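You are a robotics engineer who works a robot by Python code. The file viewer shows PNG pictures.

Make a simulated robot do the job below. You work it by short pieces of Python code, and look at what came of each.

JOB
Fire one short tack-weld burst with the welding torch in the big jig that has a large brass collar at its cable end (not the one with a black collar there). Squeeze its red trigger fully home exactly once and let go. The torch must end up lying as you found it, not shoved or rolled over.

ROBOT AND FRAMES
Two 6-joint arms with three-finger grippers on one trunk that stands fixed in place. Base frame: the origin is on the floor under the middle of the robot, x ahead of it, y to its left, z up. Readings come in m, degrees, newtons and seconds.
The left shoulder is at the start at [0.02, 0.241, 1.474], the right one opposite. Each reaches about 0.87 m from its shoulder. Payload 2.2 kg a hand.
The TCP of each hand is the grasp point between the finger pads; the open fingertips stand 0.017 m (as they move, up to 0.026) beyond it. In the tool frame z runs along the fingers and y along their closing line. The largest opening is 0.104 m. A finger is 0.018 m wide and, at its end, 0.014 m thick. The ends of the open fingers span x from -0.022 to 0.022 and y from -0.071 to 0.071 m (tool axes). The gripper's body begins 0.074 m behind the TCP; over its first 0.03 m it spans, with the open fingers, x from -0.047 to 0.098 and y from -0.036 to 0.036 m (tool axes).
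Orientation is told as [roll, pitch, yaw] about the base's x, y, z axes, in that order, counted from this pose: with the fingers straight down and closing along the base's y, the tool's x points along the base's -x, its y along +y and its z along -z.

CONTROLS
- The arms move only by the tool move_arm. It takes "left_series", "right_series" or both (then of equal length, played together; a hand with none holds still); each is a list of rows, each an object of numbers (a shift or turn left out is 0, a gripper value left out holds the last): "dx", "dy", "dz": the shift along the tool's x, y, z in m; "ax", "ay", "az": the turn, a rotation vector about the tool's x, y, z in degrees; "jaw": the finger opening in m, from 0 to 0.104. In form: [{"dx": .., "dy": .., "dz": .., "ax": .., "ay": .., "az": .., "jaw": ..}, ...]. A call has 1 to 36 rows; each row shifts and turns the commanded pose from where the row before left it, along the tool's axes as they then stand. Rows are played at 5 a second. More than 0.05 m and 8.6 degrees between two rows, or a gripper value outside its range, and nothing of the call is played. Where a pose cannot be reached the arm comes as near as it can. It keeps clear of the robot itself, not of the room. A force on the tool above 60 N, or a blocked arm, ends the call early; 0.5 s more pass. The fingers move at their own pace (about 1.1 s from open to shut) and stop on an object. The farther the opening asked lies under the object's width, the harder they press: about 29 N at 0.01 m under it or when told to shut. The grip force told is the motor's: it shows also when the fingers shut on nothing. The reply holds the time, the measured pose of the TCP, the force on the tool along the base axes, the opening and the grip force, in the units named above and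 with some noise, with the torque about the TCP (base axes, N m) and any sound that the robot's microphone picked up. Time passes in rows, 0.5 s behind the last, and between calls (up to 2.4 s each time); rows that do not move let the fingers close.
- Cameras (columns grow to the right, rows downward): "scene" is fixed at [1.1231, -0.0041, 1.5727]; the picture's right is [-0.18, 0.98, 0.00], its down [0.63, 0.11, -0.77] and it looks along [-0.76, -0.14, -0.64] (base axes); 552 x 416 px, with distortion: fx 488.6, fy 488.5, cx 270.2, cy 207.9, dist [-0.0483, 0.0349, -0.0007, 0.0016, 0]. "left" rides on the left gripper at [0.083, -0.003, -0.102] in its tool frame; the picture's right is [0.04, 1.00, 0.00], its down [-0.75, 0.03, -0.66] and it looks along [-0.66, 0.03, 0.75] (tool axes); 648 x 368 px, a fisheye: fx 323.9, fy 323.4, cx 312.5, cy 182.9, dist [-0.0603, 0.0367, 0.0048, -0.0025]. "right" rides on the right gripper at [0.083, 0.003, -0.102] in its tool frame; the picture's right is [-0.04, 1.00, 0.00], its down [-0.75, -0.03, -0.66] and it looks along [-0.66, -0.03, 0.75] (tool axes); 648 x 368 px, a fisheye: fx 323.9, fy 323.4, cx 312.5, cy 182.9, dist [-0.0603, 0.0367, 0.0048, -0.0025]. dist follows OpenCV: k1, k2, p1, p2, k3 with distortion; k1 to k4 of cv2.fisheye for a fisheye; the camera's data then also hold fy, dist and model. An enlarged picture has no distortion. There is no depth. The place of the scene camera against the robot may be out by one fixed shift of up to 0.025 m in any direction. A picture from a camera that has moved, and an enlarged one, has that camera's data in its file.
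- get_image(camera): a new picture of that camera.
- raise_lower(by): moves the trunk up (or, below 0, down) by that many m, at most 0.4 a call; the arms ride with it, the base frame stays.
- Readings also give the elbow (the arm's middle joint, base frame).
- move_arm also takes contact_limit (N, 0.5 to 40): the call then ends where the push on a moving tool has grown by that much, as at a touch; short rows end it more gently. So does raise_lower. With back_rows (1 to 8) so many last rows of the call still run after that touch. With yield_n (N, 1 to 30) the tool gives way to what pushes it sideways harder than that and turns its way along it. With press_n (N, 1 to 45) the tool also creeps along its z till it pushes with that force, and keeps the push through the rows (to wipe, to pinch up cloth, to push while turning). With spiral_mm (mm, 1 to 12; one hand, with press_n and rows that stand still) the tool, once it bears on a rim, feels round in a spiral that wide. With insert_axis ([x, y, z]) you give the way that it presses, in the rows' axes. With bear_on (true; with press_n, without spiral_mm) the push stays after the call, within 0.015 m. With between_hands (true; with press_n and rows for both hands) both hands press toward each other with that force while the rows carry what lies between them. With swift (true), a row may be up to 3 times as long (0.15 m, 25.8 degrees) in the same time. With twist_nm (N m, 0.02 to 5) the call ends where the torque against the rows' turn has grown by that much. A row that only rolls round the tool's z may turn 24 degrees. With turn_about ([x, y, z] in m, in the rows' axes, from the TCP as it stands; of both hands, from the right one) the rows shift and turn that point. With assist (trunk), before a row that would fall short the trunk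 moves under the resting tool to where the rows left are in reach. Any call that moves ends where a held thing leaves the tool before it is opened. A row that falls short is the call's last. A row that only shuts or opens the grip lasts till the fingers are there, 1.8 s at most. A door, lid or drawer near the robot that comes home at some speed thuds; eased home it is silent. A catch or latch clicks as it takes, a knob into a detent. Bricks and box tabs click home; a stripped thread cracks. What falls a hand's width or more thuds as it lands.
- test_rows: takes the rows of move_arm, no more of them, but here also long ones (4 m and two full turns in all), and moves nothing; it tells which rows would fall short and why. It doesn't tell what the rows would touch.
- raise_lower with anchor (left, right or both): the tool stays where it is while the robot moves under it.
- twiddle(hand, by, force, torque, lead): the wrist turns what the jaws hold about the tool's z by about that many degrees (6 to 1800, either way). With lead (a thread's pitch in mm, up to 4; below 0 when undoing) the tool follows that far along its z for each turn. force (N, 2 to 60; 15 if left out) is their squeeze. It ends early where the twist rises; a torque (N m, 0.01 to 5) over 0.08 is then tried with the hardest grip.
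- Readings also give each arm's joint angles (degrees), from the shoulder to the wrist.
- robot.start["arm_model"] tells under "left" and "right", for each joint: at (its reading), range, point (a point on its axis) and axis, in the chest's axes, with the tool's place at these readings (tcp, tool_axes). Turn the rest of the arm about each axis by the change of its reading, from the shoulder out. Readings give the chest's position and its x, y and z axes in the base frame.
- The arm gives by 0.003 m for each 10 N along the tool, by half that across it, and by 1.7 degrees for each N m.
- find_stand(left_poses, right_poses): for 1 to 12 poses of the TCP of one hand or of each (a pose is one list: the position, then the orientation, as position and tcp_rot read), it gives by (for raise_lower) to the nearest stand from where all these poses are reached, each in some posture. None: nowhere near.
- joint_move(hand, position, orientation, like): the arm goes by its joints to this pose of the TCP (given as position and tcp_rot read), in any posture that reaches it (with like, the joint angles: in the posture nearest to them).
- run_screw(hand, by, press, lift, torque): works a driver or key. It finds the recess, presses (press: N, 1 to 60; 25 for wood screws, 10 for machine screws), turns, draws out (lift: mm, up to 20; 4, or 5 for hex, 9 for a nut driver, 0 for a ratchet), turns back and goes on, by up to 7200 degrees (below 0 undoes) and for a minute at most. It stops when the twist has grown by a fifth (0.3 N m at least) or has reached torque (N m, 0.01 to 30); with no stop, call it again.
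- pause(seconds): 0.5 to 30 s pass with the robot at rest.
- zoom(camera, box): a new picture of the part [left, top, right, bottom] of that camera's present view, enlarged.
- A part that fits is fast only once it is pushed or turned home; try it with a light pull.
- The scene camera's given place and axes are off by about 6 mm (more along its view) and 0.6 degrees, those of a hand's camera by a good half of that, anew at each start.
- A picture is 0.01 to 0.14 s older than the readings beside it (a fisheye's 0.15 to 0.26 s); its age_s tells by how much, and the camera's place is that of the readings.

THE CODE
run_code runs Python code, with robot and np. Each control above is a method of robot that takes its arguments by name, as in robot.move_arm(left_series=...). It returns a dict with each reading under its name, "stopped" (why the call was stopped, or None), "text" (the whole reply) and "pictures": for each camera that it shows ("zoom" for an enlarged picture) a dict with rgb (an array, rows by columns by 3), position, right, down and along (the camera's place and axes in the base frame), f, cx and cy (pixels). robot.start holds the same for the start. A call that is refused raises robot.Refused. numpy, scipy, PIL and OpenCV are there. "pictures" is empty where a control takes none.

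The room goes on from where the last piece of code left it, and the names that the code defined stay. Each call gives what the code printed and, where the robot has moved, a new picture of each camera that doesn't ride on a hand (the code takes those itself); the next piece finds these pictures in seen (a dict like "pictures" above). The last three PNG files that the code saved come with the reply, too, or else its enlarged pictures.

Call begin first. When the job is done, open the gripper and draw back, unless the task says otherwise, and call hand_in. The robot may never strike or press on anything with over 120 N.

Request:
begin()

```text
The code runs in /workdir/runs/start0.
time: 0.0
left_position: [0.5009, 0.2412, 0.9942]
left_tcp_rot: [0.0, 0.0, 0.0]
left_wrist_force: [0.1, 0.3, -0.4]
left_moment: [0.0, -0.04, 0.0]
left_opening: 0.104
left_finger_force: 0.1
left_joint angles: [23.4, 0.0, 0.0, 78.5, 0.0, -101.8, 0.0]
left_elbow: [0.1832, 0.2407, 1.1709]
right_position: [0.3029, -0.444, 1.118]
right_tcp_rot: [0.1, -0.1, -0.1]
right_wrist_force: [0.2, 0.4, -0.1]
right_moment: [0.02, 0.02, -0.02]
right_opening: 0.104
right_finger_force: 0.0
right_joint angles: [-22.9, 83.8, 0.0, 121.6, 72.5, -73.8, 33.0]
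right_elbow: [0.0326, -0.5849, 1.4272]
trunk travel left (down, up): [-0.666, 0.076]
chest position: [0.0004, -0.0008, 1.4729]
chest axes: [[1.0, -0.0002, -0.0016], [0.0002, 1.0, 0.0001], [0.0016, -0.0001, 1.0]]
at 0 s; pictures: scene
```

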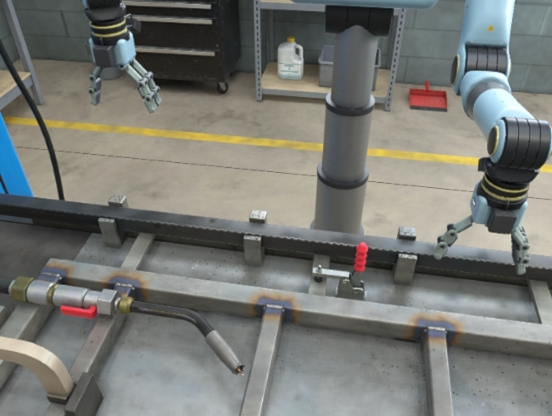

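```python
import json
from PIL import Image
print({k:(v if k not in('pictures','text','arm_model') else '..') for k,v in robot.start.items()})
print(robot.start['arm_model'])
r=robot.get_image(camera='left'); L=r['pictures']['left']
r=robot.get_image(camera='right'); R=r['pictures']['right']
Image.fromarray(L['rgb']).save('l.png');Image.fromarray(R['rgb']).save('r.png')
z=robot.zoom(camera='scene',box=[0,230,270,416])['pictures']['zoom']
Image.fromarray(z['rgb']).save('z.png')
for p in (L,R,z): print({k:v for k,v in p.items() if k!='rgb'}, p['rgb'].shape)
```

```text
{'stopped': None, 'text': '..', 'time': 0.0, 'left_position': [0.5009, 0.2412, 0.9942], 'left_tcp_rot': [0.0, 0.0, 0.0], 'left_wrist_force': [0.1, 0.3, -0.4], 'left_moment': [0.0, -0.04, 0.0], 'left_opening': 0.104, 'left_finger_force': 0.1, 'left_joint angles': [23.4, 0.0, 0.0, 78.5, 0.0, -101.8, 0.0], 'left_elbow': [0.1832, 0.2407, 1.1709], 'right_position': [0.3029, -0.444, 1.118], 'right_tcp_rot': [0.1, -0.1, -0.1], 'right_wrist_force': [0.2, 0.4, -0.1], 'right_moment': [0.02, 0.02, -0.02], 'right_opening': 0.104, 'right_finger_force': 0.0, 'right_joint angles': [-22.9, 83.8, 0.0, 121.6, 72.5, -73.8, 33.0], 'right_elbow': [0.0326, -0.5849, 1.4272], 'trunk travel left (down, up)': [-0.666, 0.076], 'chest position': [0.0004, -0.0008, 1.4729], 'chest axes': [[1.0, -0.0002, -0.0016], [0.0002, 1.0, 0.0001], [0.0016, -0.0001, 1.0]], 'pictures': '..', 'arm_model': '..'}
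{'left': {'at': [23.39, 0.01, 0.0, 78.52, 0.01, -101.83, 0.01], 'range': [[-66.0, 170.0], [-23.0, 147.0], [0.0, 0.0], [2.0, 144.0], [-164.0, 164.0], [-115.0, 115.0], [-172.0, 172.0]], 'point': [[0.0196, 0.1704, 0.0002], [0.0196, 0.2414, 0.0002], [0.0605, 0.2414, -0.0943], [0.1838, 0.2414, -0.3026], [0.2893, 0.2414, -0.3115], [0.5001, 0.2414, -0.2669], [0.5002, 0.2414, -0.3219]], 'axis': [[0.0, -1.0, 0.0001], [0.9177, 0.0001, 0.3973], [0.0, 0.0, 0.0], [0.0, -1.0, 0.0001], [-0.9784, 0.0, -0.2066], [0.0, -1.0, 0.0002], [-0.0017, 0.0002, 1.0]], 'slides': [False, False, False, False, False, False, False], 'tcp': [0.5004, 0.2414, -0.4791], 'tool_axes': [[-1.0, -0.0002, -0.0017], [-0.0002, 1.0, -0.0002], [0.0017, -0.0002, -1.0]]}, 'right': {'at': [-22.85, 83.82, 0.0, 121.65, 72.52, -73.76, 32.96], 'range': [[-66.0, 170.0], [-23.0, 147.0], [0.0, 0.0], [2.0, 144.0], [-164.0, 164.0], [-115.0, 115.0], [-172.0, 172.0]], 'point': [[0.0196, -0.17, 0.0003], [0.0196, -0.241, 0.0003], [0.0153, -0.3433, -0.0099], [0.0333, -0.5822, -0.0455], [0.1286, -0.5551, -0.0825], [0.3024, -0.4427, -0.1425], [0.3025, -0.4427, -0.1975]], 'axis': [[0.0, -1.0, 0.0001], [-0.9216, 0.0001, 0.3881], [0.0, 0.0, 0.0], [0.3858, -0.1076, 0.9163], [0.8065, 0.5216, -0.2784], [0.5432, -0.8396, 0.0005], [0.0014, 0.0003, -1.0]], 'slides': [False, False, False, False, False, False, False], 'tcp': [0.3027, -0.4426, -0.3547], 'tool_axes': [[-1.0, 0.0011, -0.0014], [0.0011, 1.0, 0.0003], [0.0014, 0.0003, -1.0]]}}
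{'position': array([0.4183, 0.2381, 1.0958]), 'right': array([-4.040e-02,  9.992e-01,  1.000e-04]), 'down': array([0.7539, 0.0304, 0.6563]), 'along': array([ 0.6556,  0.0265, -0.7545]), 'f': 323.9, 'cx': 312.5, 'cy': 182.9, 'fy': 323.4, 'dist': array([-0.0603,  0.0367,  0.0048, -0.0025]), 'model': 'fisheye', 'age_s': 0.221} (368, 648, 3)
{'position': array([ 0.2216, -0.4395,  1.2218]), 'right': array([0.0419, 0.9991, 0.0011]), 'down': array([ 0.7534, -0.0323,  0.6569]), 'along': array([ 0.6563, -0.0267, -0.754 ]), 'f': 323.9, 'cx': 312.5, 'cy': 182.9, 'fy': 323.4, 'dist': array([-0.0603,  0.0367,  0.0048, -0.0025]), 'model': 'fisheye', 'age_s': 0.177} (368, 648, 3)
{'position': array([ 1.1231, -0.0041,  1.5727]), 'right': array([-0.1786,  0.9839,  0.    ]), 'down': array([ 0.627 ,  0.1138, -0.7707]), 'along': array([-0.7583, -0.1376, -0.6372]), 'f': 979.5, 'cx': 552.2, 'cy': -18.7, 'age_s': 0.047} (417, 552, 3)
at 0 s; pictures: l.png, r.png, z.png
```

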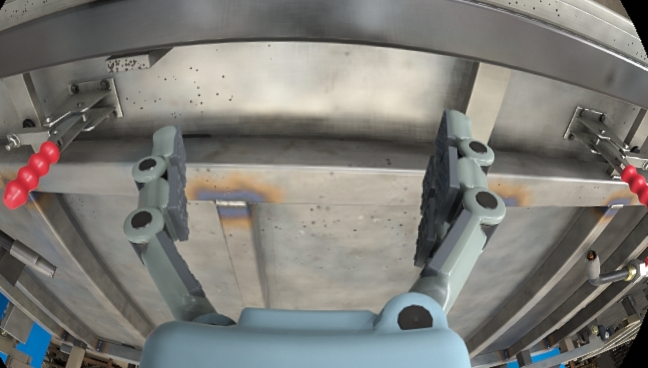

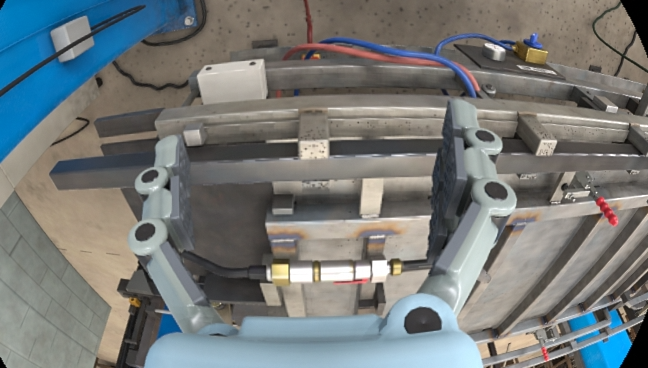

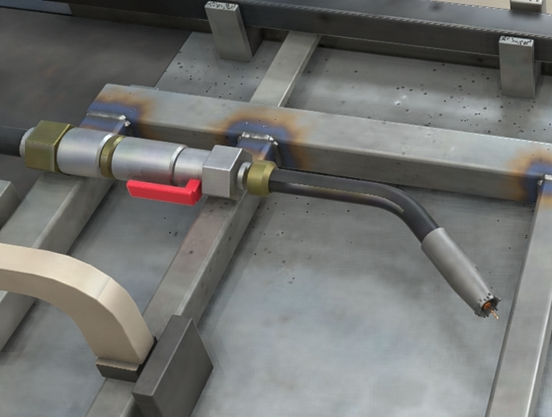

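```python
import cv2
from scipy.spatial.transform import Rotation as Rot
def save(p,n): Image.fromarray(p['rgb']).save(n)
def ray(p,u,v):
    fx=p['f'];fy=p.get('fy',fx)
    K=np.array([[fx,0,p['cx']],[0,fy,p['cy']],[0,0,1.]])
    pt=np.array([[[u,v]]],float)
    if 'dist' in p and p['dist'] is not None:
        if p.get('model')=='fisheye': x,y=cv2.fisheye.undistortPoints(pt,K,np.array(p['dist'],float))[0,0]
        else: x,y=cv2.undistortPoints(pt,K,np.array(p['dist'],float))[0,0]
    else: x,y=(u-p['cx'])/fx,(v-p['cy'])/fy
    d=np.array(p['along'])+x*np.array(p['right'])+y*np.array(p['down'])
    return np.array(p['position']),d/np.linalg.norm(d)
def proj(p,X):
    X=np.atleast_2d(np.array(X,float))-np.array(p['position'])
    c=np.stack([X@np.array(p['right']),X@np.array(p['down']),X@np.array(p['along'])],1)
    fx=p['f'];fy=p.get('fy',fx)
    K=np.array([[fx,0,p['cx']],[0,fy,p['cy']],[0,0,1.]])
    if 'dist' in p and p['dist'] is not None:
        if p.get('model')=='fisheye': return cv2.fisheye.projectPoints(c[None],np.zeros(3),np.zeros(3),K,np.array(p['dist'],float))[0].reshape(-1,2)
        return cv2.projectPoints(c,np.zeros(3),np.zeros(3),K,np.array(p['dist'],float))[0].reshape(-1,2)
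    return np.stack([p['cx']+fx*c[:,0]/c[:,2],p['cy']+fy*c[:,1]/c[:,2]],1)
def tri(*obs):
    A=np.zeros((3,3));b=np.zeros(3);rs=[]
    for p,u,v in obs:
        o,d=ray(p,u,v);M=np.eye(3)-np.outer(d,d);A+=M;b+=M@o;rs.append((o,M))
    X=np.linalg.solve(A,b)
    return X.round(4),[round(float(np.linalg.norm(M@(X-o))),4) for o,M in rs]
def onz(p,u,v,z):
    o,d=ray(p,u,v);return (o+d*(z-o[2])/d[2]).round(4)
def zoom(c,b): return robot.zoom(camera=c,box=b)['pictures']['zoom']
zs=zoom('scene',[0,255,150,345]);save(zs,'zs.png')
zr=zoom('right',[245,215,425,317]);save(zr,'zr.png')
zl=zoom('left',[548,220,648,320]);save(zl,'zl.png')
```

```text
at 0 s; pictures: zs.png, zr.png, zl.png
```

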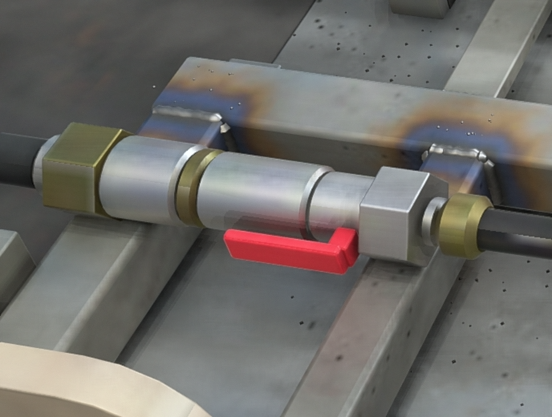

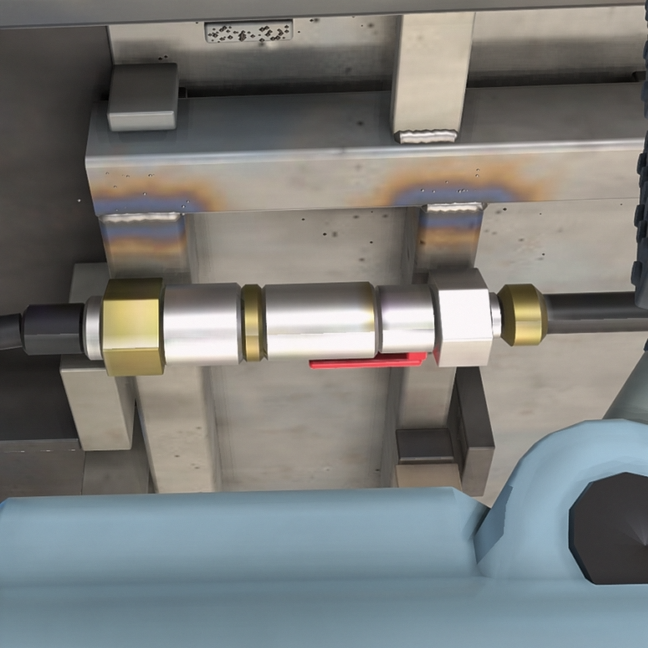

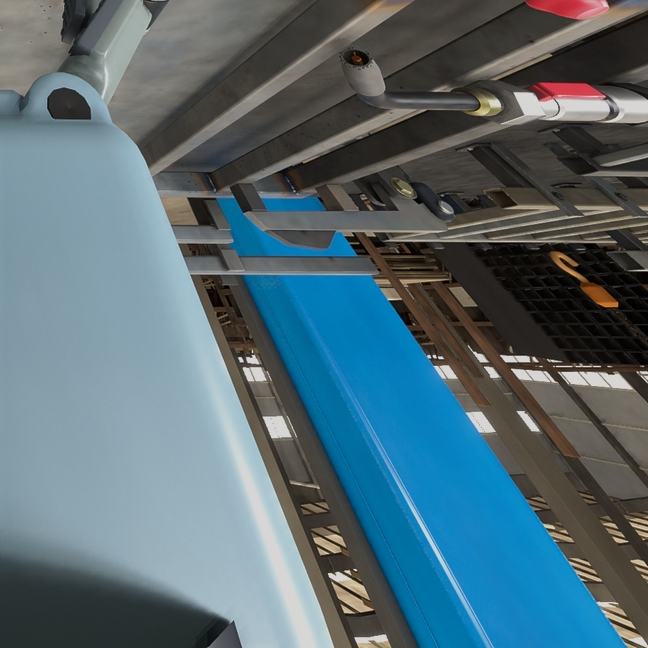

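```python
print('trig free end',tri((zs,226,236),(zr,310,364)))
print('trig pivot end',tri((zs,345,258),(zr,421,363)))
print('brass ring',tri((zs,196,187),(zr,253,322)))
print('neck brass',tri((zs,464,226),(zr,524,314)))
print('collar',tri((zs,82,170),(zr,134,326)))
def Rof(rpy):
    return Rot.from_euler('xyz',rpy,degrees=True).as_matrix()@np.diag([-1.,1,-1])
def state():
    return robot.pause(seconds=0.5)
def plan(p0,R0,p1,R1,step=0.04,astep=7,jaw=None,n=None):
    p0=np.array(p0,float);p1=np.array(p1,float)
    rv=Rot.from_matrix(R0.T@R1).as_rotvec()
    if n is None: n=int(max(1,np.ceil(np.linalg.norm(p1-p0)/step),np.ceil(np.degrees(np.linalg.norm(rv))/astep)))
    rows=[];Rc=R0.copy()
    for i in range(n):
        d=Rc.T@((p1-p0)/n);a=np.degrees(rv/n)
        row=dict(dx=float(d[0]),dy=float(d[1]),dz=float(d[2]),ax=float(a[0]),ay=float(a[1]),az=float(a[2]))
        if jaw is not None: row['jaw']=jaw
        rows.append(row);Rc=Rc@Rot.from_rotvec(rv/n).as_matrix()
    return rows
def show(r,h):
    print(r['stopped'],{k[len(h)+1:]:v for k,v in r.items() if k.startswith(h+'_')},'t',r['time'])
def goto(h,p1,rpy,step=0.04,astep=7,jaw=None,test=False,**kw):
    s=state()
    rows=plan(s[h+'_position'],Rof(s[h+'_tcp_rot']),p1,Rof(rpy),step,astep,jaw)
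    if test:
        t=robot.test_rows(**{h+'_series':rows});print(t['text']);return t
    r=robot.move_arm(**{h+'_series':rows},**kw);show(r,h);return r
goto('left',[0.45,0.40,1.15],[0,0,30],test=True)
```

```text
trig free end (array([ 0.688 , -0.4263,  0.9438]), [0.0038, 0.0038])
trig pivot end (array([ 0.6891, -0.3703,  0.943 ]), [0.0023, 0.0023])
brass ring (array([ 0.6606, -0.4555,  0.9385]), [0.0061, 0.0061])
neck brass (array([ 0.658 , -0.3255,  0.9379]), [0.0049, 0.0049])
collar (array([ 0.6616, -0.513 ,  0.9388]), [0.0062, 0.0062])
left hand would fall short: row 4, 5, 6 (row 4: joint 5 at its end (1 is at the shoulder); short by 0.035 m and 4.0 degrees; the last pose is in reach with the trunk moved by 0.05 m; with assist the robot looks for a place from which the rows are in reach)
at 1 s; pictures: scene
```

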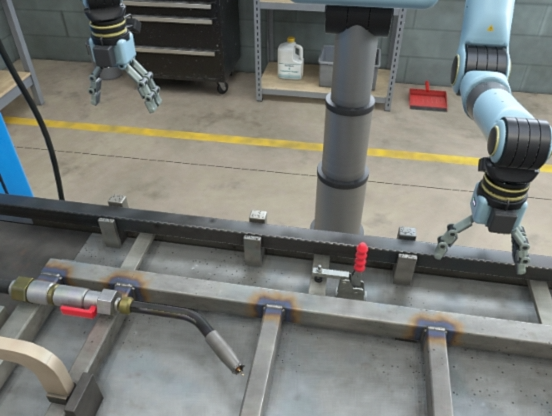

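```python
for p,o in [([0.48,0.30,1.08],[0,0,50]),([0.50,0.40,1.10],[0,-10,50]),([0.50,0.45,1.12],[10,-15,30])]:
    goto('left',p,o,test=True)
```

```text
left hand would fall short: row 8 (row 8: joint 5 at its end (1 is at the shoulder); short by 0.01 m and 4.0 degrees; the last pose is in reach with the trunk moved by 0.05 m; with assist the robot looks for a place from which the rows are in reach)
every row is in reach
every row is in reach
at 2 s; pictures: scene
```

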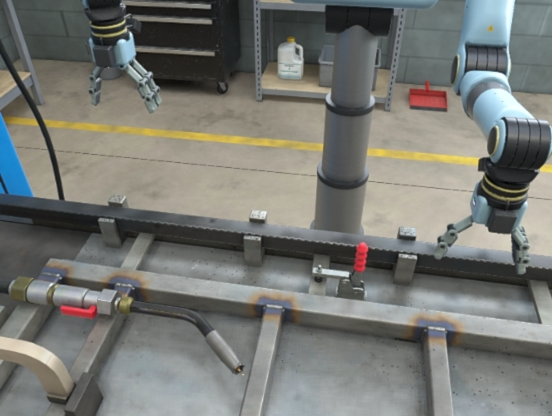

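```python
goto('left',[0.51,0.24,1.08],[0,-5,0])
goto('left',[0.50,0.42,1.12],[0,-12,35])
L=robot.get_image(camera='left')['pictures']['left'];save(L,'l.png')
```

```text
None {'position': [0.5092, 0.2403, 1.0791], 'tcp_rot': [0.2, -4.7, 0.1], 'wrist_force': [0.3, 0.8, -0.8], 'moment': [-0.01, 0.04, 0.0], 'opening': 0.104, 'finger_force': 0.0, 'joint angles': [25.3, -0.2, 0.0, 91.4, -0.4, -111.8, -0.1], 'elbow': [0.1913, 0.2385, 1.1781]} t 3.6
None {'position': [0.5006, 0.4207, 1.1183], 'tcp_rot': [-0.5, -12.2, 35.2], 'wrist_force': [0.7, -0.2, 0.4], 'moment': [-0.01, 0.02, 0.01], 'opening': 0.104, 'finger_force': 0.1, 'joint angles': [23.0, 26.8, 0.0, 95.1, 20.7, -107.3, 34.8], 'elbow': [0.1675, 0.3953, 1.2019]} t 5.8
at 6 s; pictures: scene, l.png
```

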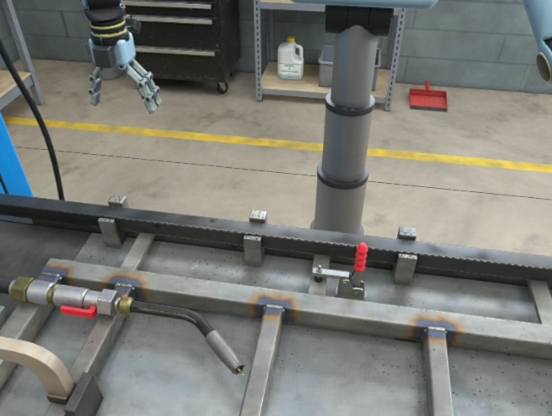

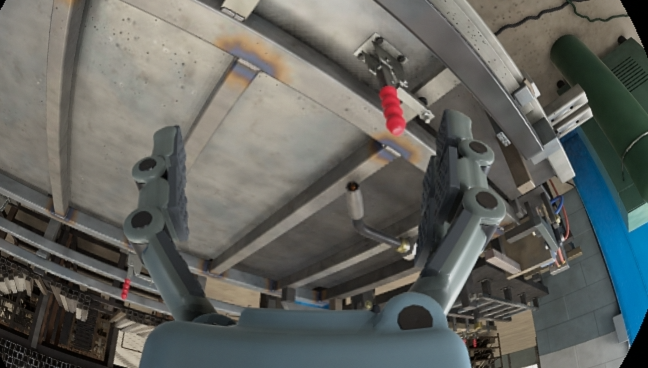

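```python
goto('left',[0.52,0.52,1.13],[0,-10,65],test=True)
goto('left',[0.52,0.52,1.13],[0,-10,65])
L=robot.get_image(camera='left')['pictures']['left'];save(L,'l.png')
zl=zoom('left',[230,170,430,300]);save(zl,'zl.png')
```

```text
every row is in reach
None {'position': [0.5199, 0.52, 1.1322], 'tcp_rot': [0.0, -9.6, 64.9], 'wrist_force': [-0.5, 0.7, -0.4], 'moment': [0.0, -0.01, 0.01], 'opening': 0.104, 'finger_force': 0.1, 'joint angles': [33.4, 33.1, 0.0, 75.9, 20.8, -105.7, 54.0], 'elbow': [0.2034, 0.4263, 1.2494]} t 8.3
at 8 s; pictures: scene, l.png, zl.png
```

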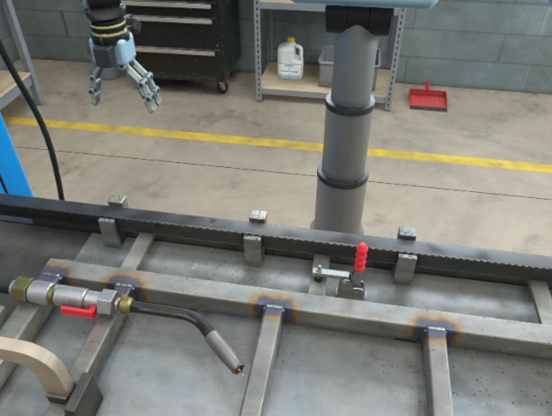

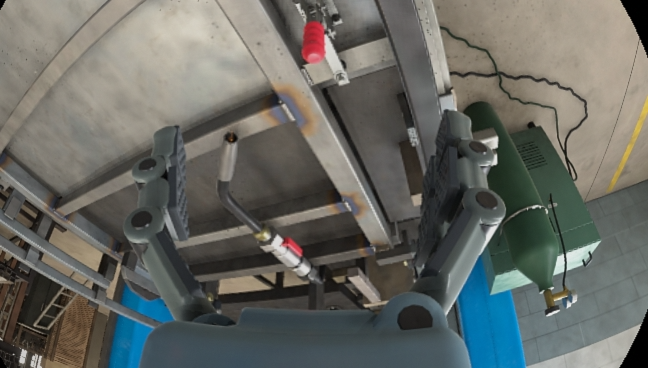

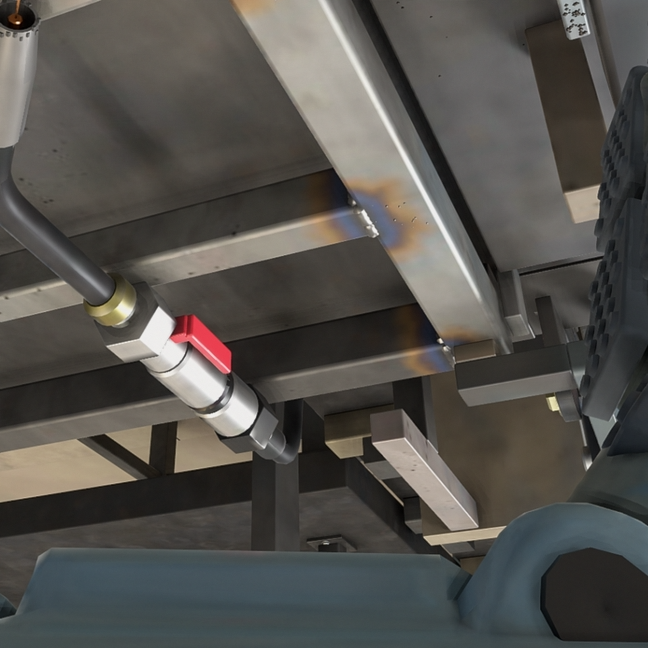

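```python
def rpy_of(R): return Rot.from_matrix(R@np.diag([-1.,1,-1])).as_euler('xyz',degrees=True).round(2).tolist()
def Rt(yaw,tx,ty):
    return Rot.from_euler('y',ty,degrees=True).as_matrix()@Rot.from_euler('x',tx,degrees=True).as_matrix()@Rof([0,0,yaw])
for yaw in (90,-90):
  for tx in (0,-15,-30):
    for ty in (0,-5,-10):
        R=Rt(yaw,tx,ty);P=np.array([0.665,-0.412,0.94])
        poses=[list(P)+rpy_of(R),list(P-0.07*R[:,2])+rpy_of(R)]
        poses=[[float(x) for x in q] for q in poses]
        t=robot.find_stand(right_poses=poses)
        print(yaw,tx,ty,R[:,2].round(2),t['text'])
```

```text
90 0 0 [ 0.  0. -1.] by: None
90 0 -5 [ 0.09  0.   -1.  ] by: None
90 0 -10 [ 0.17  0.   -0.98] by: -0.3
90 -15 0 [ 0.   -0.26 -0.97] by: None
90 -15 -5 [ 0.08 -0.26 -0.96] by: -0.3
90 -15 -10 [ 0.17 -0.26 -0.95] by: -0.3
90 -30 0 [ 0.   -0.5  -0.87] by: None
90 -30 -5 [ 0.08 -0.5  -0.86] by: -0.3
90 -30 -10 [ 0.15 -0.5  -0.85] by: -0.3
-90 0 0 [ 0.  0. -1.] by: None
-90 0 -5 [ 0.09  0.   -1.  ] by: None
-90 0 -10 [ 0.17  0.   -0.98] by: -0.3
-90 -15 0 [ 0.   -0.26 -0.97] by: None
-90 -15 -5 [ 0.08 -0.26 -0.96] by: -0.3
-90 -15 -10 [ 0.17 -0.26 -0.95] by: -0.3
-90 -30 0 [ 0.   -0.5  -0.87] by: None
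-90 -30 -5 [ 0.08 -0.5  -0.86] by: -0.3
-90 -30 -10 [ 0.15 -0.5  -0.85] by: -0.3
at 8 s; pictures: scene
```

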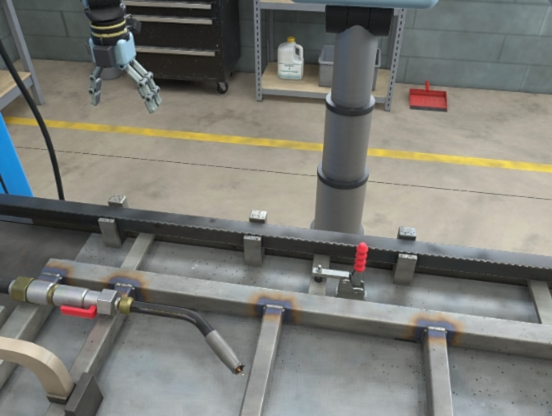

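```python
views={}
def look(name,P=(0.665,-0.42,0.94),half=80):
    p=robot.get_image(camera='right')['pictures']['right']
    u,v=proj(p,P)[0]
    b=[int(max(0,u-half)),int(max(0,v-half)),int(min(648,u+half)),int(min(368,v+half))]
    z=zoom('right',b);views[name]=z;views[name+'_full']=p;save(z,name+'.png');print(name,b,z['position'],z['f']);return p
goto('right',[0.47,-0.42,1.08],[0,-5,0],test=True)
goto('right',[0.47,-0.42,1.08],[0,-5,0])
p=look('a',half=100);save(p,'r.png')
```

```text
every row is in reach
None {'position': [0.4706, -0.4197, 1.0808], 'tcp_rot': [0.1, -4.8, 0.2], 'wrist_force': [-0.1, -0.3, -0.4], 'moment': [0.0, 0.0, 0.01], 'opening': 0.104, 'finger_force': 0.0, 'joint angles': [19.4, 29.6, 0.0, 92.0, 30.0, -106.2, 0.9], 'elbow': [0.1502, -0.4116, 1.2026]} t 11.0
a [217, 107, 417, 307] [ 0.3792 -0.416   1.1775] 948.6
at 11 s; pictures: scene, a.png, r.png
```

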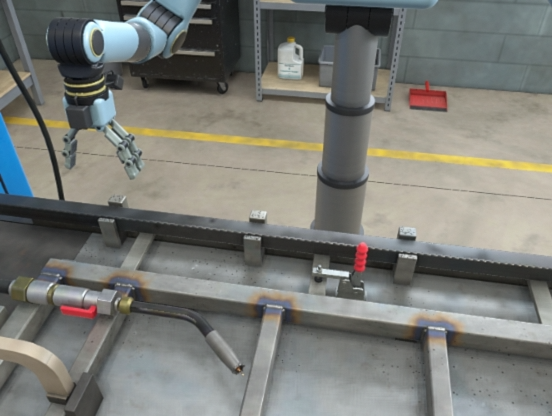

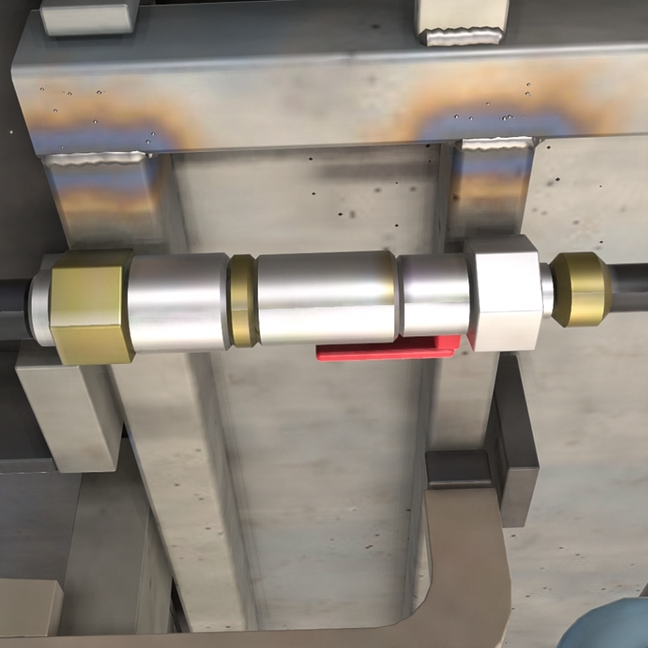

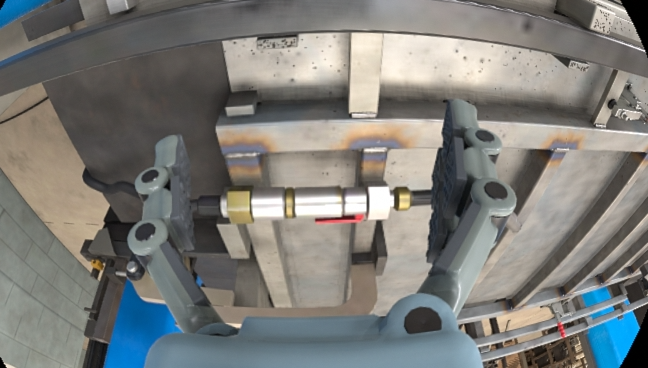

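```python
a=views['a']
print('trig free',tri((zr,310,364),(a,317,353)))
print('trig piv',tri((zr,421,363),(a,453,353)))
print('ring',tri((zr,253,322),(a,242,300)))
print('weld',tri((zr,427,137),(a,463,37)))
print('weld2',tri((zr,454,208),(a,497,144)))
print('corner tube',tri((zr,86,157),(a,11,68)))
R0=robot.start
rr=Image.open('r.png')
for uv in [(200,70),(262,60),(300,105),(300,160),(480,50),(535,40)]:
    print(uv,[onz(views.get('start',dict(position=np.array([0.2216,-0.4395,1.2218]),right=np.array([0.0419,0.9991,0.0011]),down=np.array([0.7534,-0.0323,0.6569]),along=np.array([0.6563,-0.0267,-0.754]),f=323.9,cx=312.5,cy=182.9,fy=323.4,dist=np.array([-0.0603,0.0367,0.0048,-0.0025]),model='fisheye')),*uv,z) for z in (0.92,0.8,0.6)])
t=goto('left',[0.50,0.40,1.45],[0,-70,10],test=True)
```

```text
trig free (array([ 0.6884, -0.4227,  0.9413]), [0.0003, 0.0003])
trig piv (array([ 0.6928, -0.3672,  0.9396]), [0.0004, 0.0004])
ring (array([ 0.6612, -0.4507,  0.9347]), [0.0005, 0.0005])
weld (array([ 0.5595, -0.3704,  0.9105]), [0.0005, 0.0005])
weld2 (array([ 0.601 , -0.3557,  0.9166]), [0.0005, 0.0005])
corner tube (array([ 0.5636, -0.5209,  0.9131]), [0.0006, 0.0006])
(200, 70) [array([ 0.3262, -0.5587,  0.92  ]), array([ 0.3677, -0.6061,  0.8   ]), array([ 0.437, -0.685,  0.6  ])]
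(262, 60) [array([ 0.3228, -0.4928,  0.92  ]), array([ 0.363, -0.514,  0.8  ]), array([ 0.4301, -0.5493,  0.6   ])]
(300, 105) [array([ 0.376 , -0.4587,  0.92  ]), array([ 0.4375, -0.4663,  0.8   ]), array([ 0.5398, -0.479 ,  0.6   ])]
(300, 160) [array([ 0.4482, -0.4633,  0.92  ]), array([ 0.5383, -0.4727,  0.8   ]), array([ 0.6885, -0.4885,  0.6   ])]
(480, 50) [array([ 0.3078, -0.2679,  0.92  ]), array([ 0.3421, -0.1997,  0.8   ]), array([ 0.3992, -0.086 ,  0.6   ])]
(535, 40) [array([ 0.2859, -0.1965,  0.92  ]), array([ 0.3114, -0.0999,  0.8   ]), array([0.354 , 0.0611, 0.6   ])]
every row is in reach
at 12 s; pictures: scene
```

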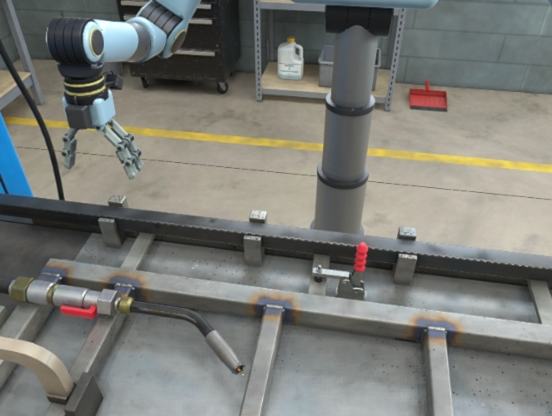

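```python
goto('left',[0.55,0.40,1.50],[0,-75,10],test=True)
goto('left',[0.55,0.40,1.50],[0,-75,10])
goto('right',[0.62,-0.42,1.25],[0,-35,0],test=True)
```

```text
every row is in reach
None {'position': [0.5486, 0.3983, 1.4991], 'tcp_rot': [-0.3, -74.9, 10.5], 'wrist_force': [-0.1, -0.1, 0.3], 'moment': [0.01, 0.0, -0.01], 'opening': 0.104, 'finger_force': 0.0, 'joint angles': [38.2, 41.3, 0.0, 125.5, 23.2, -86.2, 26.4], 'elbow': [0.2037, 0.4639, 1.2902]} t 15.5
every row is in reach
at 16 s; pictures: scene
```

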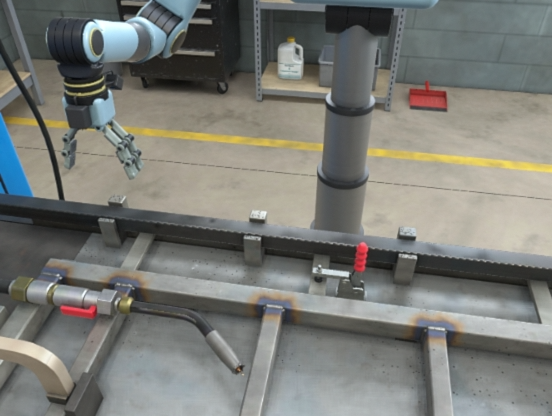

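```python
from scipy.optimize import least_squares
M=robot.start['arm_model']['right']
def fk(q,M=M):
    p=np.array(M['tcp'],float);R=np.array(M['tool_axes'],float).T
    pts=[np.array(x,float) for x in M['point']]
    for i in range(6,-1,-1):
        ax=np.array(M['axis'][i],float)
        if np.linalg.norm(ax)<.5: continue
        Ri=Rot.from_rotvec(ax/np.linalg.norm(ax)*np.radians(q[i]-M['at'][i])).as_matrix()
        o=np.array(M['point'][i]);p=o+Ri@(p-o);R=Ri@R
        for j in range(i+1,7): pts[j]=o+Ri@(pts[j]-o)
    return p,R,pts
idx=[0,1,3,4,5,6]
lo=np.array([M['range'][i][0] for i in idx]);hi=np.array([M['range'][i][1] for i in idx])
def ik(P,R,cz,q0):
    def f(x):
        q=np.zeros(7);q[idx]=x;p,Rr,_=fk(q)
        return np.r_[(p+[0.0004,-0.0008,cz]-P)*1000,np.degrees(Rot.from_matrix(Rr@R.T).as_rotvec())*3]
    s=least_squares(f,np.clip(np.array(q0)[idx],lo+.1,hi-.1),bounds=(lo,hi))
    q=np.zeros(7);q[idx]=s.x
    return q.round(1),round(float(np.linalg.norm(s.fun)),1),(fk(q)[2][3]+[0,0,cz]).round(3)
s=state();q0=s['right_joint angles'];print(fk(q0)[0]+s['chest position'],s['right_position'])
P=np.array([0.666,-0.412,0.94])
for cz in (1.25,1.2,1.173,1.15):
  for tx in (0,-15,-25):
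    for ty in (0,-3,-5,-8):
        print(cz,tx,ty,ik(P,Rt(90,tx,ty),cz,[70,15,0,30,0,-90,-80]))
```

```text
[ 0.47133453 -0.42023555  1.0815234 ] [0.4707, -0.4215, 1.081]
1.25 0 0 (array([  76. ,   14.7,    0. ,   10.6,    3.5,  -85. , -104.4]), 7.9, array([ 0.349, -0.328,  1.2  ]))
1.25 0 -3 (array([  75.9,   14.9,    0. ,   10.6,    4.3,  -83.7, -104.7]), 1.2, array([ 0.349, -0.329,  1.199]))
1.25 0 -5 (array([  68.7,   15.3,    0. ,   24.8,    6.7,  -89.3, -103.9]), 0.0, array([ 0.339, -0.332,  1.159]))
1.25 0 -8 (array([  63.2,   16. ,    0. ,   35.3,    9. ,  -91.5, -103. ]), 0.0, array([ 0.328, -0.335,  1.129]))
1.25 -15 0 (array([ 75.6,  10. ,   0. ,  10.6, -12.4, -83.6, -98.6]), 1.2, array([ 0.354, -0.301,  1.196]))
1.25 -15 -3 (array([ 66.4,  10.5,   0. ,  29. , -10.1, -90.3, -99.5]), 0.0, array([ 0.341, -0.303,  1.143]))
1.25 -15 -5 (array([ 63.2,  10.7,   0. ,  35.3,  -9.2, -91.5, -99.5]), 0.0, array([ 0.334, -0.305,  1.125]))
1.25 -15 -8 (array([ 59.4,  11.1,   0. ,  42.5,  -7.9, -92.1, -99.1]), 0.0, array([ 0.325, -0.307,  1.105]))
1.25 -25 0 (array([ 71.3,   7.1,   0. ,  17.3, -22.6, -86. , -95.6]), 0.0, array([ 0.352, -0.283,  1.17 ]))
1.25 -25 -3 (array([ 64.3,   7.3,   0. ,  31.4, -21.3, -90. , -96.9]), 0.0, array([ 0.339, -0.285,  1.13 ]))
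1.25 -25 -5 (array([ 61.5,   7.5,   0. ,  36.9, -20.7, -90.7, -97. ]), 0.0, array([ 0.333, -0.286,  1.115]))
1.25 -25 -8 (array([ 58.1,   7.8,   0. ,  43.3, -19.9, -90.9, -96.7]), 0.0, array([ 0.324, -0.288,  1.096]))
1.2 0 0 (array([  80.5,   14.8,    0. ,   10.6,    2.4,  -90.2, -104.5]), 4.4, array([ 0.352, -0.329,  1.175]))
1.2 0 -3 (array([  74.4,   15.2,    0. ,   22.6,    4.8,  -94.6, -104.1]), 0.0, array([ 0.347, -0.331,  1.141]))
1.2 0 -5 (array([  70. ,   15.7,    0. ,   31.2,    6.6,  -97. , -103.5]), 0.0, array([ 0.341, -0.334,  1.116]))
1.2 0 -8 (array([  65.6,   16.3,    0. ,   39.7,    8.7,  -98.2, -102.6]), 0.0, array([ 0.332, -0.337,  1.092]))
1.2 -15 0 (array([  73.6,   10.3,    0. ,   23.5,  -11.9,  -94.7, -101.1]), 0.0, array([ 0.352, -0.302,  1.134]))
1.2 -15 -3 (array([  68. ,   10.7,    0. ,   34.8,  -10.4,  -97.5, -101.2]), 0.0, array([ 0.344, -0.305,  1.102]))
1.2 -15 -5 (array([  65.4,   11. ,    0. ,   40. ,   -9.5,  -98.2, -101. ]), 0.0, array([ 0.339, -0.306,  1.088]))
1.2 -15 -8 (array([  62.1,   11.4,    0. ,   46.3,   -8.2,  -98.4, -100.5]), 0.0, array([ 0.331, -0.309,  1.07 ]))
1.2 -25 0 (array([ 70.1,   7.3,   0. ,  28.6, -22.5, -95.4, -99.6]), 0.0, array([ 0.35 , -0.284,  1.113]))
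1.2 -25 -3 (array([ 65.8,   7.5,   0. ,  37.4, -21.5, -96.8, -99.9]), 0.0, array([ 0.342, -0.286,  1.088]))
1.2 -25 -5 (array([ 63.5,   7.7,   0. ,  41.9, -21. , -97.2, -99.8]), 0.0, array([ 0.337, -0.287,  1.076]))
1.2 -25 -8 (array([ 60.5,   8. ,   0. ,  47.7, -20.1, -97.1, -99.3]), 0.0, array([ 0.33 , -0.289,  1.059]))
1.173 0 0 (array([  82.9,   14.8,    0. ,   10.6,    1.8,  -92.7, -104.6]), 3.5, array([ 0.353, -0.329,  1.162]))
1.173 0 -3 (array([  75.7,   15.3,    0. ,   24.8,    4.5,  -98.1, -104. ]), 0.0, array([ 0.348, -0.332,  1.121]))
1.173 0 -5 (array([  71.8,   15.8,    0. ,   32.6,    6.2, -100.1, -103.4]), 0.0, array([ 0.343, -0.334,  1.099]))
1.173 0 -8 (array([  67.5,   16.4,    0. ,   40.7,    8.4, -101.2, -102.6]), 0.0, array([ 0.336, -0.338,  1.076]))
1.173 -15 0 (array([  74.8,   10.4,    0. ,   25.9,  -12.2,  -98.2, -102. ]), 0.0, array([ 0.353, -0.303,  1.114]))
1.173 -15 -3 (array([  69.8,   10.8,    0. ,   36.2,  -10.7, -100.5, -102. ]), 0.0, array([ 0.346, -0.305,  1.085]))
1.173 -15 -5 (array([  67.2,   11. ,    0. ,   41.2,   -9.9, -101.1, -101.8]), 0.0, array([ 0.342, -0.307,  1.071]))
1.173 -15 -8 (array([  64. ,   11.5,    0. ,   47.4,   -8.6, -101.3, -101.3]), 0.0, array([ 0.335, -0.309,  1.053]))
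1.173 -25 0 (array([  71.4,    7.3,    0. ,   31. ,  -22.7,  -98.6, -101.1]), 0.0, array([ 0.352, -0.285,  1.094]))
1.173 -25 -3 (array([  67.4,    7.6,    0. ,   39.1,  -21.9,  -99.8, -101.3]), 0.0, array([ 0.345, -0.286,  1.071]))
1.173 -25 -5 (array([  65.2,    7.8,    0. ,   43.4,  -21.3, -100.1, -101.1]), 0.0, array([ 0.341, -0.288,  1.058]))
1.173 -25 -8 (array([  62.3,    8.1,    0. ,   49. ,  -20.5, -100. , -100.7]), 0.0, array([ 0.335, -0.289,  1.043]))
1.15 0 0 (array([  84.9,   14.8,    0. ,   10.6,    1.3,  -94.8, -104.6]), 3.3, array([ 0.353, -0.329,  1.151]))
1.15 0 -3 (array([  77.6,   15.4,    0. ,   25.3,    4.1, -100.3, -104.1]), 0.0, array([ 0.349, -0.332,  1.109]))
1.15 0 -5 (array([  73.7,   15.8,    0. ,   32.9,    5.8, -102.3, -103.5]), 0.0, array([ 0.345, -0.334,  1.087]))
1.15 0 -8 (array([  69.5,   16.4,    0. ,   41. ,    8. , -103.4, -102.7]), 0.0, array([ 0.339, -0.338,  1.064]))
1.15 -15 0 (array([  76.5,   10.4,    0. ,   26.7,  -12.6, -100.5, -102.7]), 0.0, array([ 0.355, -0.303,  1.101]))
1.15 -15 -3 (array([  71.6,   10.8,    0. ,   36.6,  -11.1, -102.7, -102.7]), 0.0, array([ 0.349, -0.305,  1.073]))
1.15 -15 -5 (array([  69.1,   11.1,    0. ,   41.6,  -10.2, -103.3, -102.5]), 0.0, array([ 0.345, -0.307,  1.059]))
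1.15 -15 -8 (array([  66. ,   11.5,    0. ,   47.8,   -9. , -103.6, -102. ]), 0.0, array([ 0.339, -0.309,  1.041]))
1.15 -25 0 (array([  72.9,    7.4,    0. ,   31.9,  -23.1, -100.9, -102.2]), 0.0, array([ 0.354, -0.285,  1.08 ]))
1.15 -25 -3 (array([  69.1,    7.6,    0. ,   39.8,  -22.2, -102. , -102.4]), 0.0, array([ 0.348, -0.287,  1.057]))
1.15 -25 -5 (array([  67. ,    7.8,    0. ,   44.1,  -21.7, -102.2, -102.2]), 0.0, array([ 0.344, -0.288,  1.045]))
1.15 -25 -8 (array([  64.2,    8.1,    0. ,   49.6,  -20.8, -102.2, -101.7]), 0.0, array([ 0.339, -0.289,  1.03 ]))
at 16 s; pictures: scene
```

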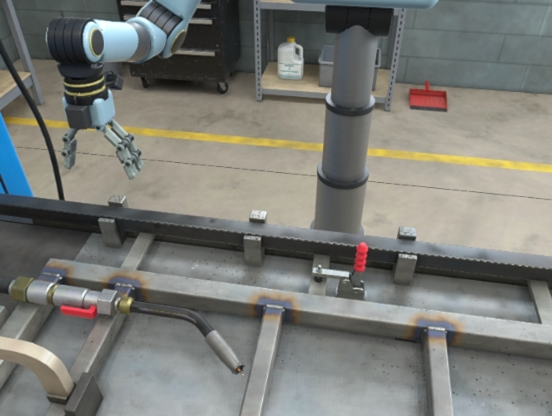

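```python
for cz in (1.473,1.4,1.3,1.2):
    print(cz,ik(np.array([0.65,-0.41,1.10]),Rt(90,0,-20),cz,[70,15,0,30,0,-90,-80]))
for z,ty,x in ((1.10,-20,.65),(1.06,-10,.66),(1.02,-5,.665),(0.98,-5,.665)):
    print(z,ik(np.array([x,-0.41,z]),Rt(90,0,ty),1.2,[70,15,0,30,0,-90,-80]))
goto('right',[0.65,-0.41,1.10],rpy_of(Rt(0,0,-20)),test=True)
```

```text
1.473 (array([ 43.8,  18.2,   0. ,  57.7,  16.7, -82.9, -99.7]), 0.0, array([ 0.267, -0.348,  1.259]))
1.4 (array([ 47.4,  19.4,   0. ,  64.4,  17.1, -93.1, -98.2]), 0.0, array([ 0.279, -0.355,  1.204]))
1.3 (array([  55.9,   20. ,    0. ,   67.7,   16.6, -104.7,  -97.7]), 0.0, array([ 0.304, -0.358,  1.145]))
1.2 (array([  67.7,   19.4,    0. ,   64.6,   14.1, -113.3,  -98.9]), 0.0, array([ 0.331, -0.355,  1.105]))
1.1 (array([  67.7,   19.4,    0. ,   64.6,   14.1, -113.3,  -98.9]), 0.0, array([ 0.331, -0.355,  1.105]))
1.06 (array([  73.1,   16.8,    0. ,   46.8,    8. , -110.8, -102.2]), 0.0, array([ 0.343, -0.34 ,  1.134]))
1.02 (array([  76.1,   15.6,    0. ,   33.6,    5.2, -105.3, -103.5]), 0.0, array([ 0.348, -0.334,  1.151]))
0.98 (array([  72.2,   15.7,    0. ,   34.2,    6.2, -102.1, -103.2]), 0.0, array([ 0.343, -0.334,  1.128]))
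every row is in reach
at 17 s; pictures: scene
```

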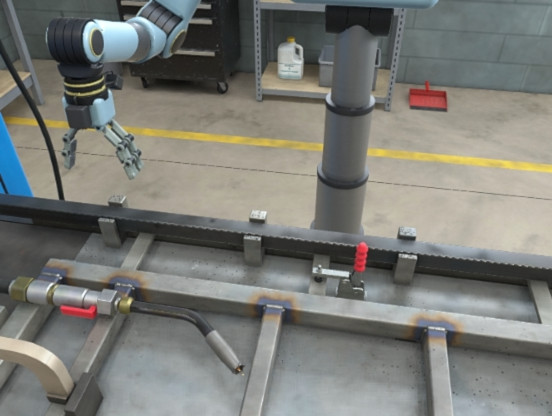

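```python
goto('right',[0.62,-0.41,1.10],rpy_of(Rt(0,0,-12)))
p=look('b',half=110);save(p,'r.png')
goto('right',[0.64,-0.41,1.09],rpy_of(Rt(90,0,-18)),test=True)
```

```text
None {'position': [0.6183, -0.4084, 1.1012], 'tcp_rot': [-0.3, -11.9, 0.0], 'wrist_force': [-0.2, 0.2, 0.4], 'moment': [-0.03, 0.0, -0.02], 'opening': 0.104, 'finger_force': 0.0, 'joint angles': [43.5, 18.2, 0.0, 59.9, 15.2, -92.7, -9.2], 'elbow': [0.2667, -0.3512, 1.2588]} t 18.9
b [188, 0, 408, 171] [ 0.5171 -0.4025  1.1855] 787.9
every row is in reach
at 19 s; pictures: scene, b.png, r.png
```

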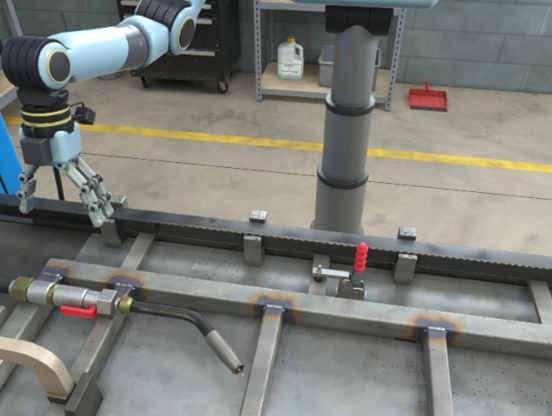

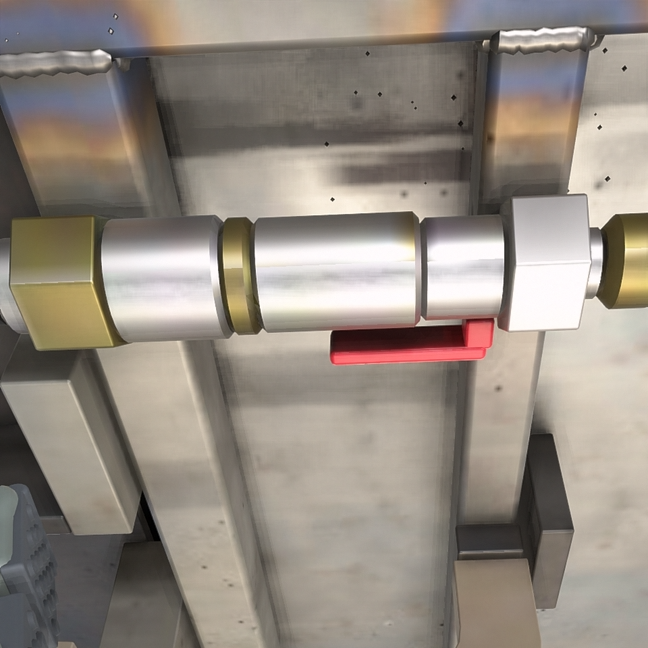

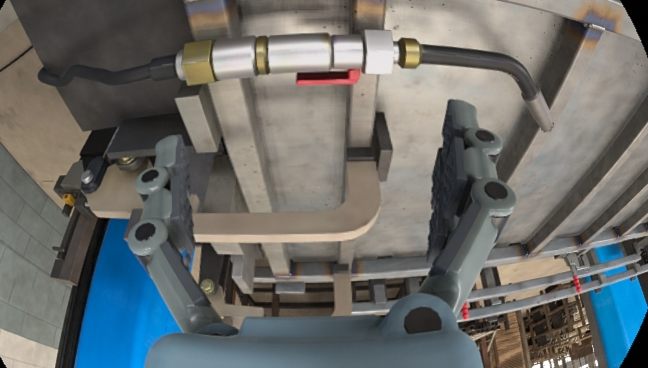

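```python
b=views['b']
print('trig free top outer',tri((a,317,354),(b,332,358)))
print('ring',tri((a,242,300),(b,240,276)))
print('tan',tri((a,460,488),(b,491,560)), tri((views['a_full'],376,268),(views['b_full'],360,160)))
goto('right',[0.65,-0.41,1.08],rpy_of(Rt(90,0,-18)))
p=look('c',half=110);save(p,'r.png')
```

```text
trig free top outer (array([ 0.6861, -0.4224,  0.9434]), [0.0001, 0.0001])
ring (array([ 0.6562, -0.4505,  0.9394]), [0.0001, 0.0001])
tan (array([ 0.8056, -0.3551,  0.9377]), [0.0002, 0.0002]) (array([ 0.7569, -0.3543,  0.974 ]), [0.0099, 0.0099])
None {'position': [0.6511, -0.4104, 1.0786], 'tcp_rot': [-18.1, 0.0, 89.9], 'wrist_force': [-0.2, 1.3, 0.6], 'moment': [-0.01, -0.02, 0.02], 'opening': 0.104, 'finger_force': 0.1, 'joint angles': [45.3, 17.4, 0.0, 51.8, 15.7, -80.3, -100.7], 'elbow': [0.2728, -0.3458, 1.2654]} t 23.1
c [243, 0, 463, 157] [ 0.6169 -0.4928  1.1763] 771.5
at 23 s; pictures: scene, c.png, r.png
```

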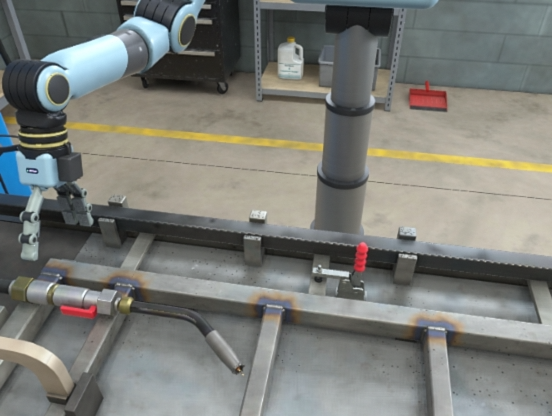

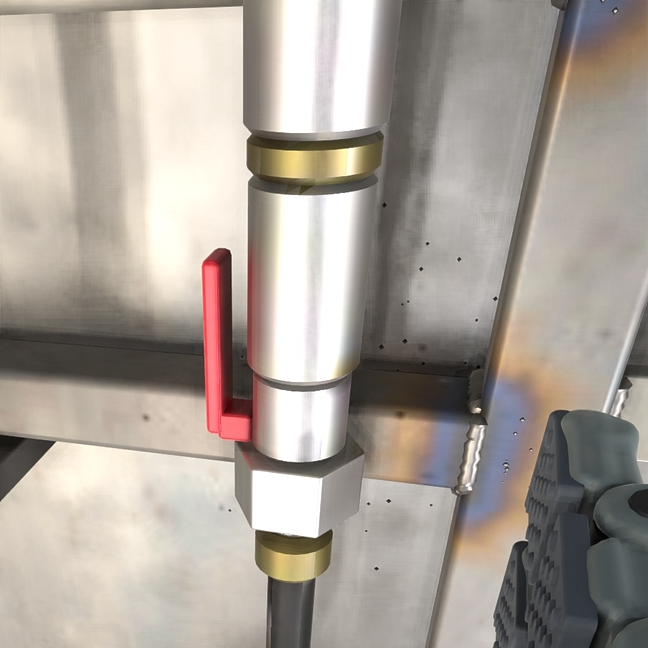

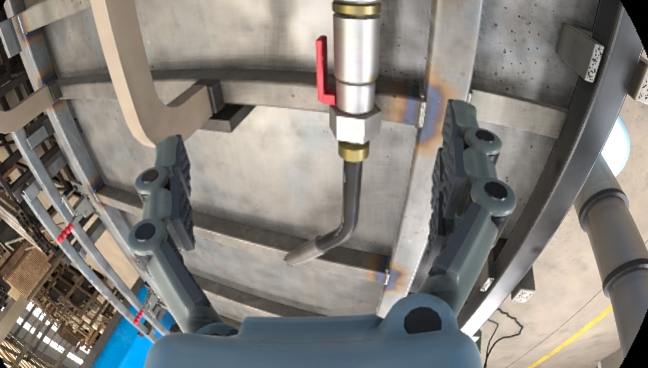

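```python
c=views['c']
print('trig free top outer',tri((a,317,354),(b,332,358),(c,204,264)))
print('trig piv top outer',tri((a,453,354),(b,485,354),(c,208,431)))
r=robot.raise_lower(by=-0.27,anchor='right');print(r['text'])
```

```text
trig free top outer (array([ 0.6938, -0.4227,  0.9363]), [0.001, 0.0023, 0.0014])
trig piv top outer (array([ 0.6943, -0.3668,  0.937 ]), [0.0016, 0.0026, 0.0013])
time: 27.7
left_position: [0.5495, 0.3988, 1.2298]
left_tcp_rot: [-0.6, -74.9, 10.8]
left_wrist_force: [-0.4, 0.7, 0.7]
left_moment: [0.01, -0.03, -0.02]
left_opening: 0.104
left_finger_force: 0.1
left_joint angles: [40.1, 44.8, 0.0, 127.9, 25.3, -86.2, 29.7]
left_elbow: [0.2048, 0.482, 1.0334]
right_position: [0.6506, -0.4099, 1.0785]
right_tcp_rot: [-18.2, 0.1, 89.8]
right_wrist_force: [1.1, 0.1, 0.3]
right_moment: [-0.02, 0.02, 0.0]
right_opening: 0.104
right_finger_force: 0.0
right_joint angles: [66.8, 20.2, 0.0, 68.3, 15.5, -114.7, -97.9]
right_elbow: [0.3369, -0.3615, 1.0875]
trunk travel left (down, up): [-0.396, 0.346]
chest position: [0.0156, 0.0004, 1.2059]
chest axes: [[0.9984, 0.0, -0.057], [0.0, 1.0, 0.0], [0.057, 0.0, 0.9984]]
at 28 s; pictures: scene
```

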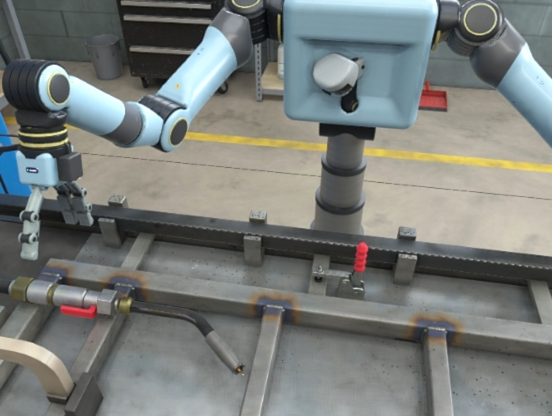

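```python
goto('right',[0.665,-0.43,1.02],rpy_of(Rt(90,0,-4)),test=True)
goto('right',[0.665,-0.43,1.02],rpy_of(Rt(90,0,-4)),step=0.015,astep=3)
p=look('d',P=(0.668,-0.41,0.938),half=90);save(p,'r.png')
```

```text
every row is in reach
None {'position': [0.6638, -0.431, 1.0192], 'tcp_rot': [-4.1, -0.2, 90.0], 'wrist_force': [0.8, 0.2, -0.1], 'moment': [-0.02, -0.01, 0.02], 'opening': 0.104, 'finger_force': 0.1, 'joint angles': [76.3, 18.2, 0.0, 38.7, 7.2, -108.6, -104.9], 'elbow': [0.3541, -0.3491, 1.138]} t 30.2
d [226, 23, 406, 203] [ 0.6535 -0.5128  1.1221] 1017.8
at 30 s; pictures: scene, d.png, r.png
```

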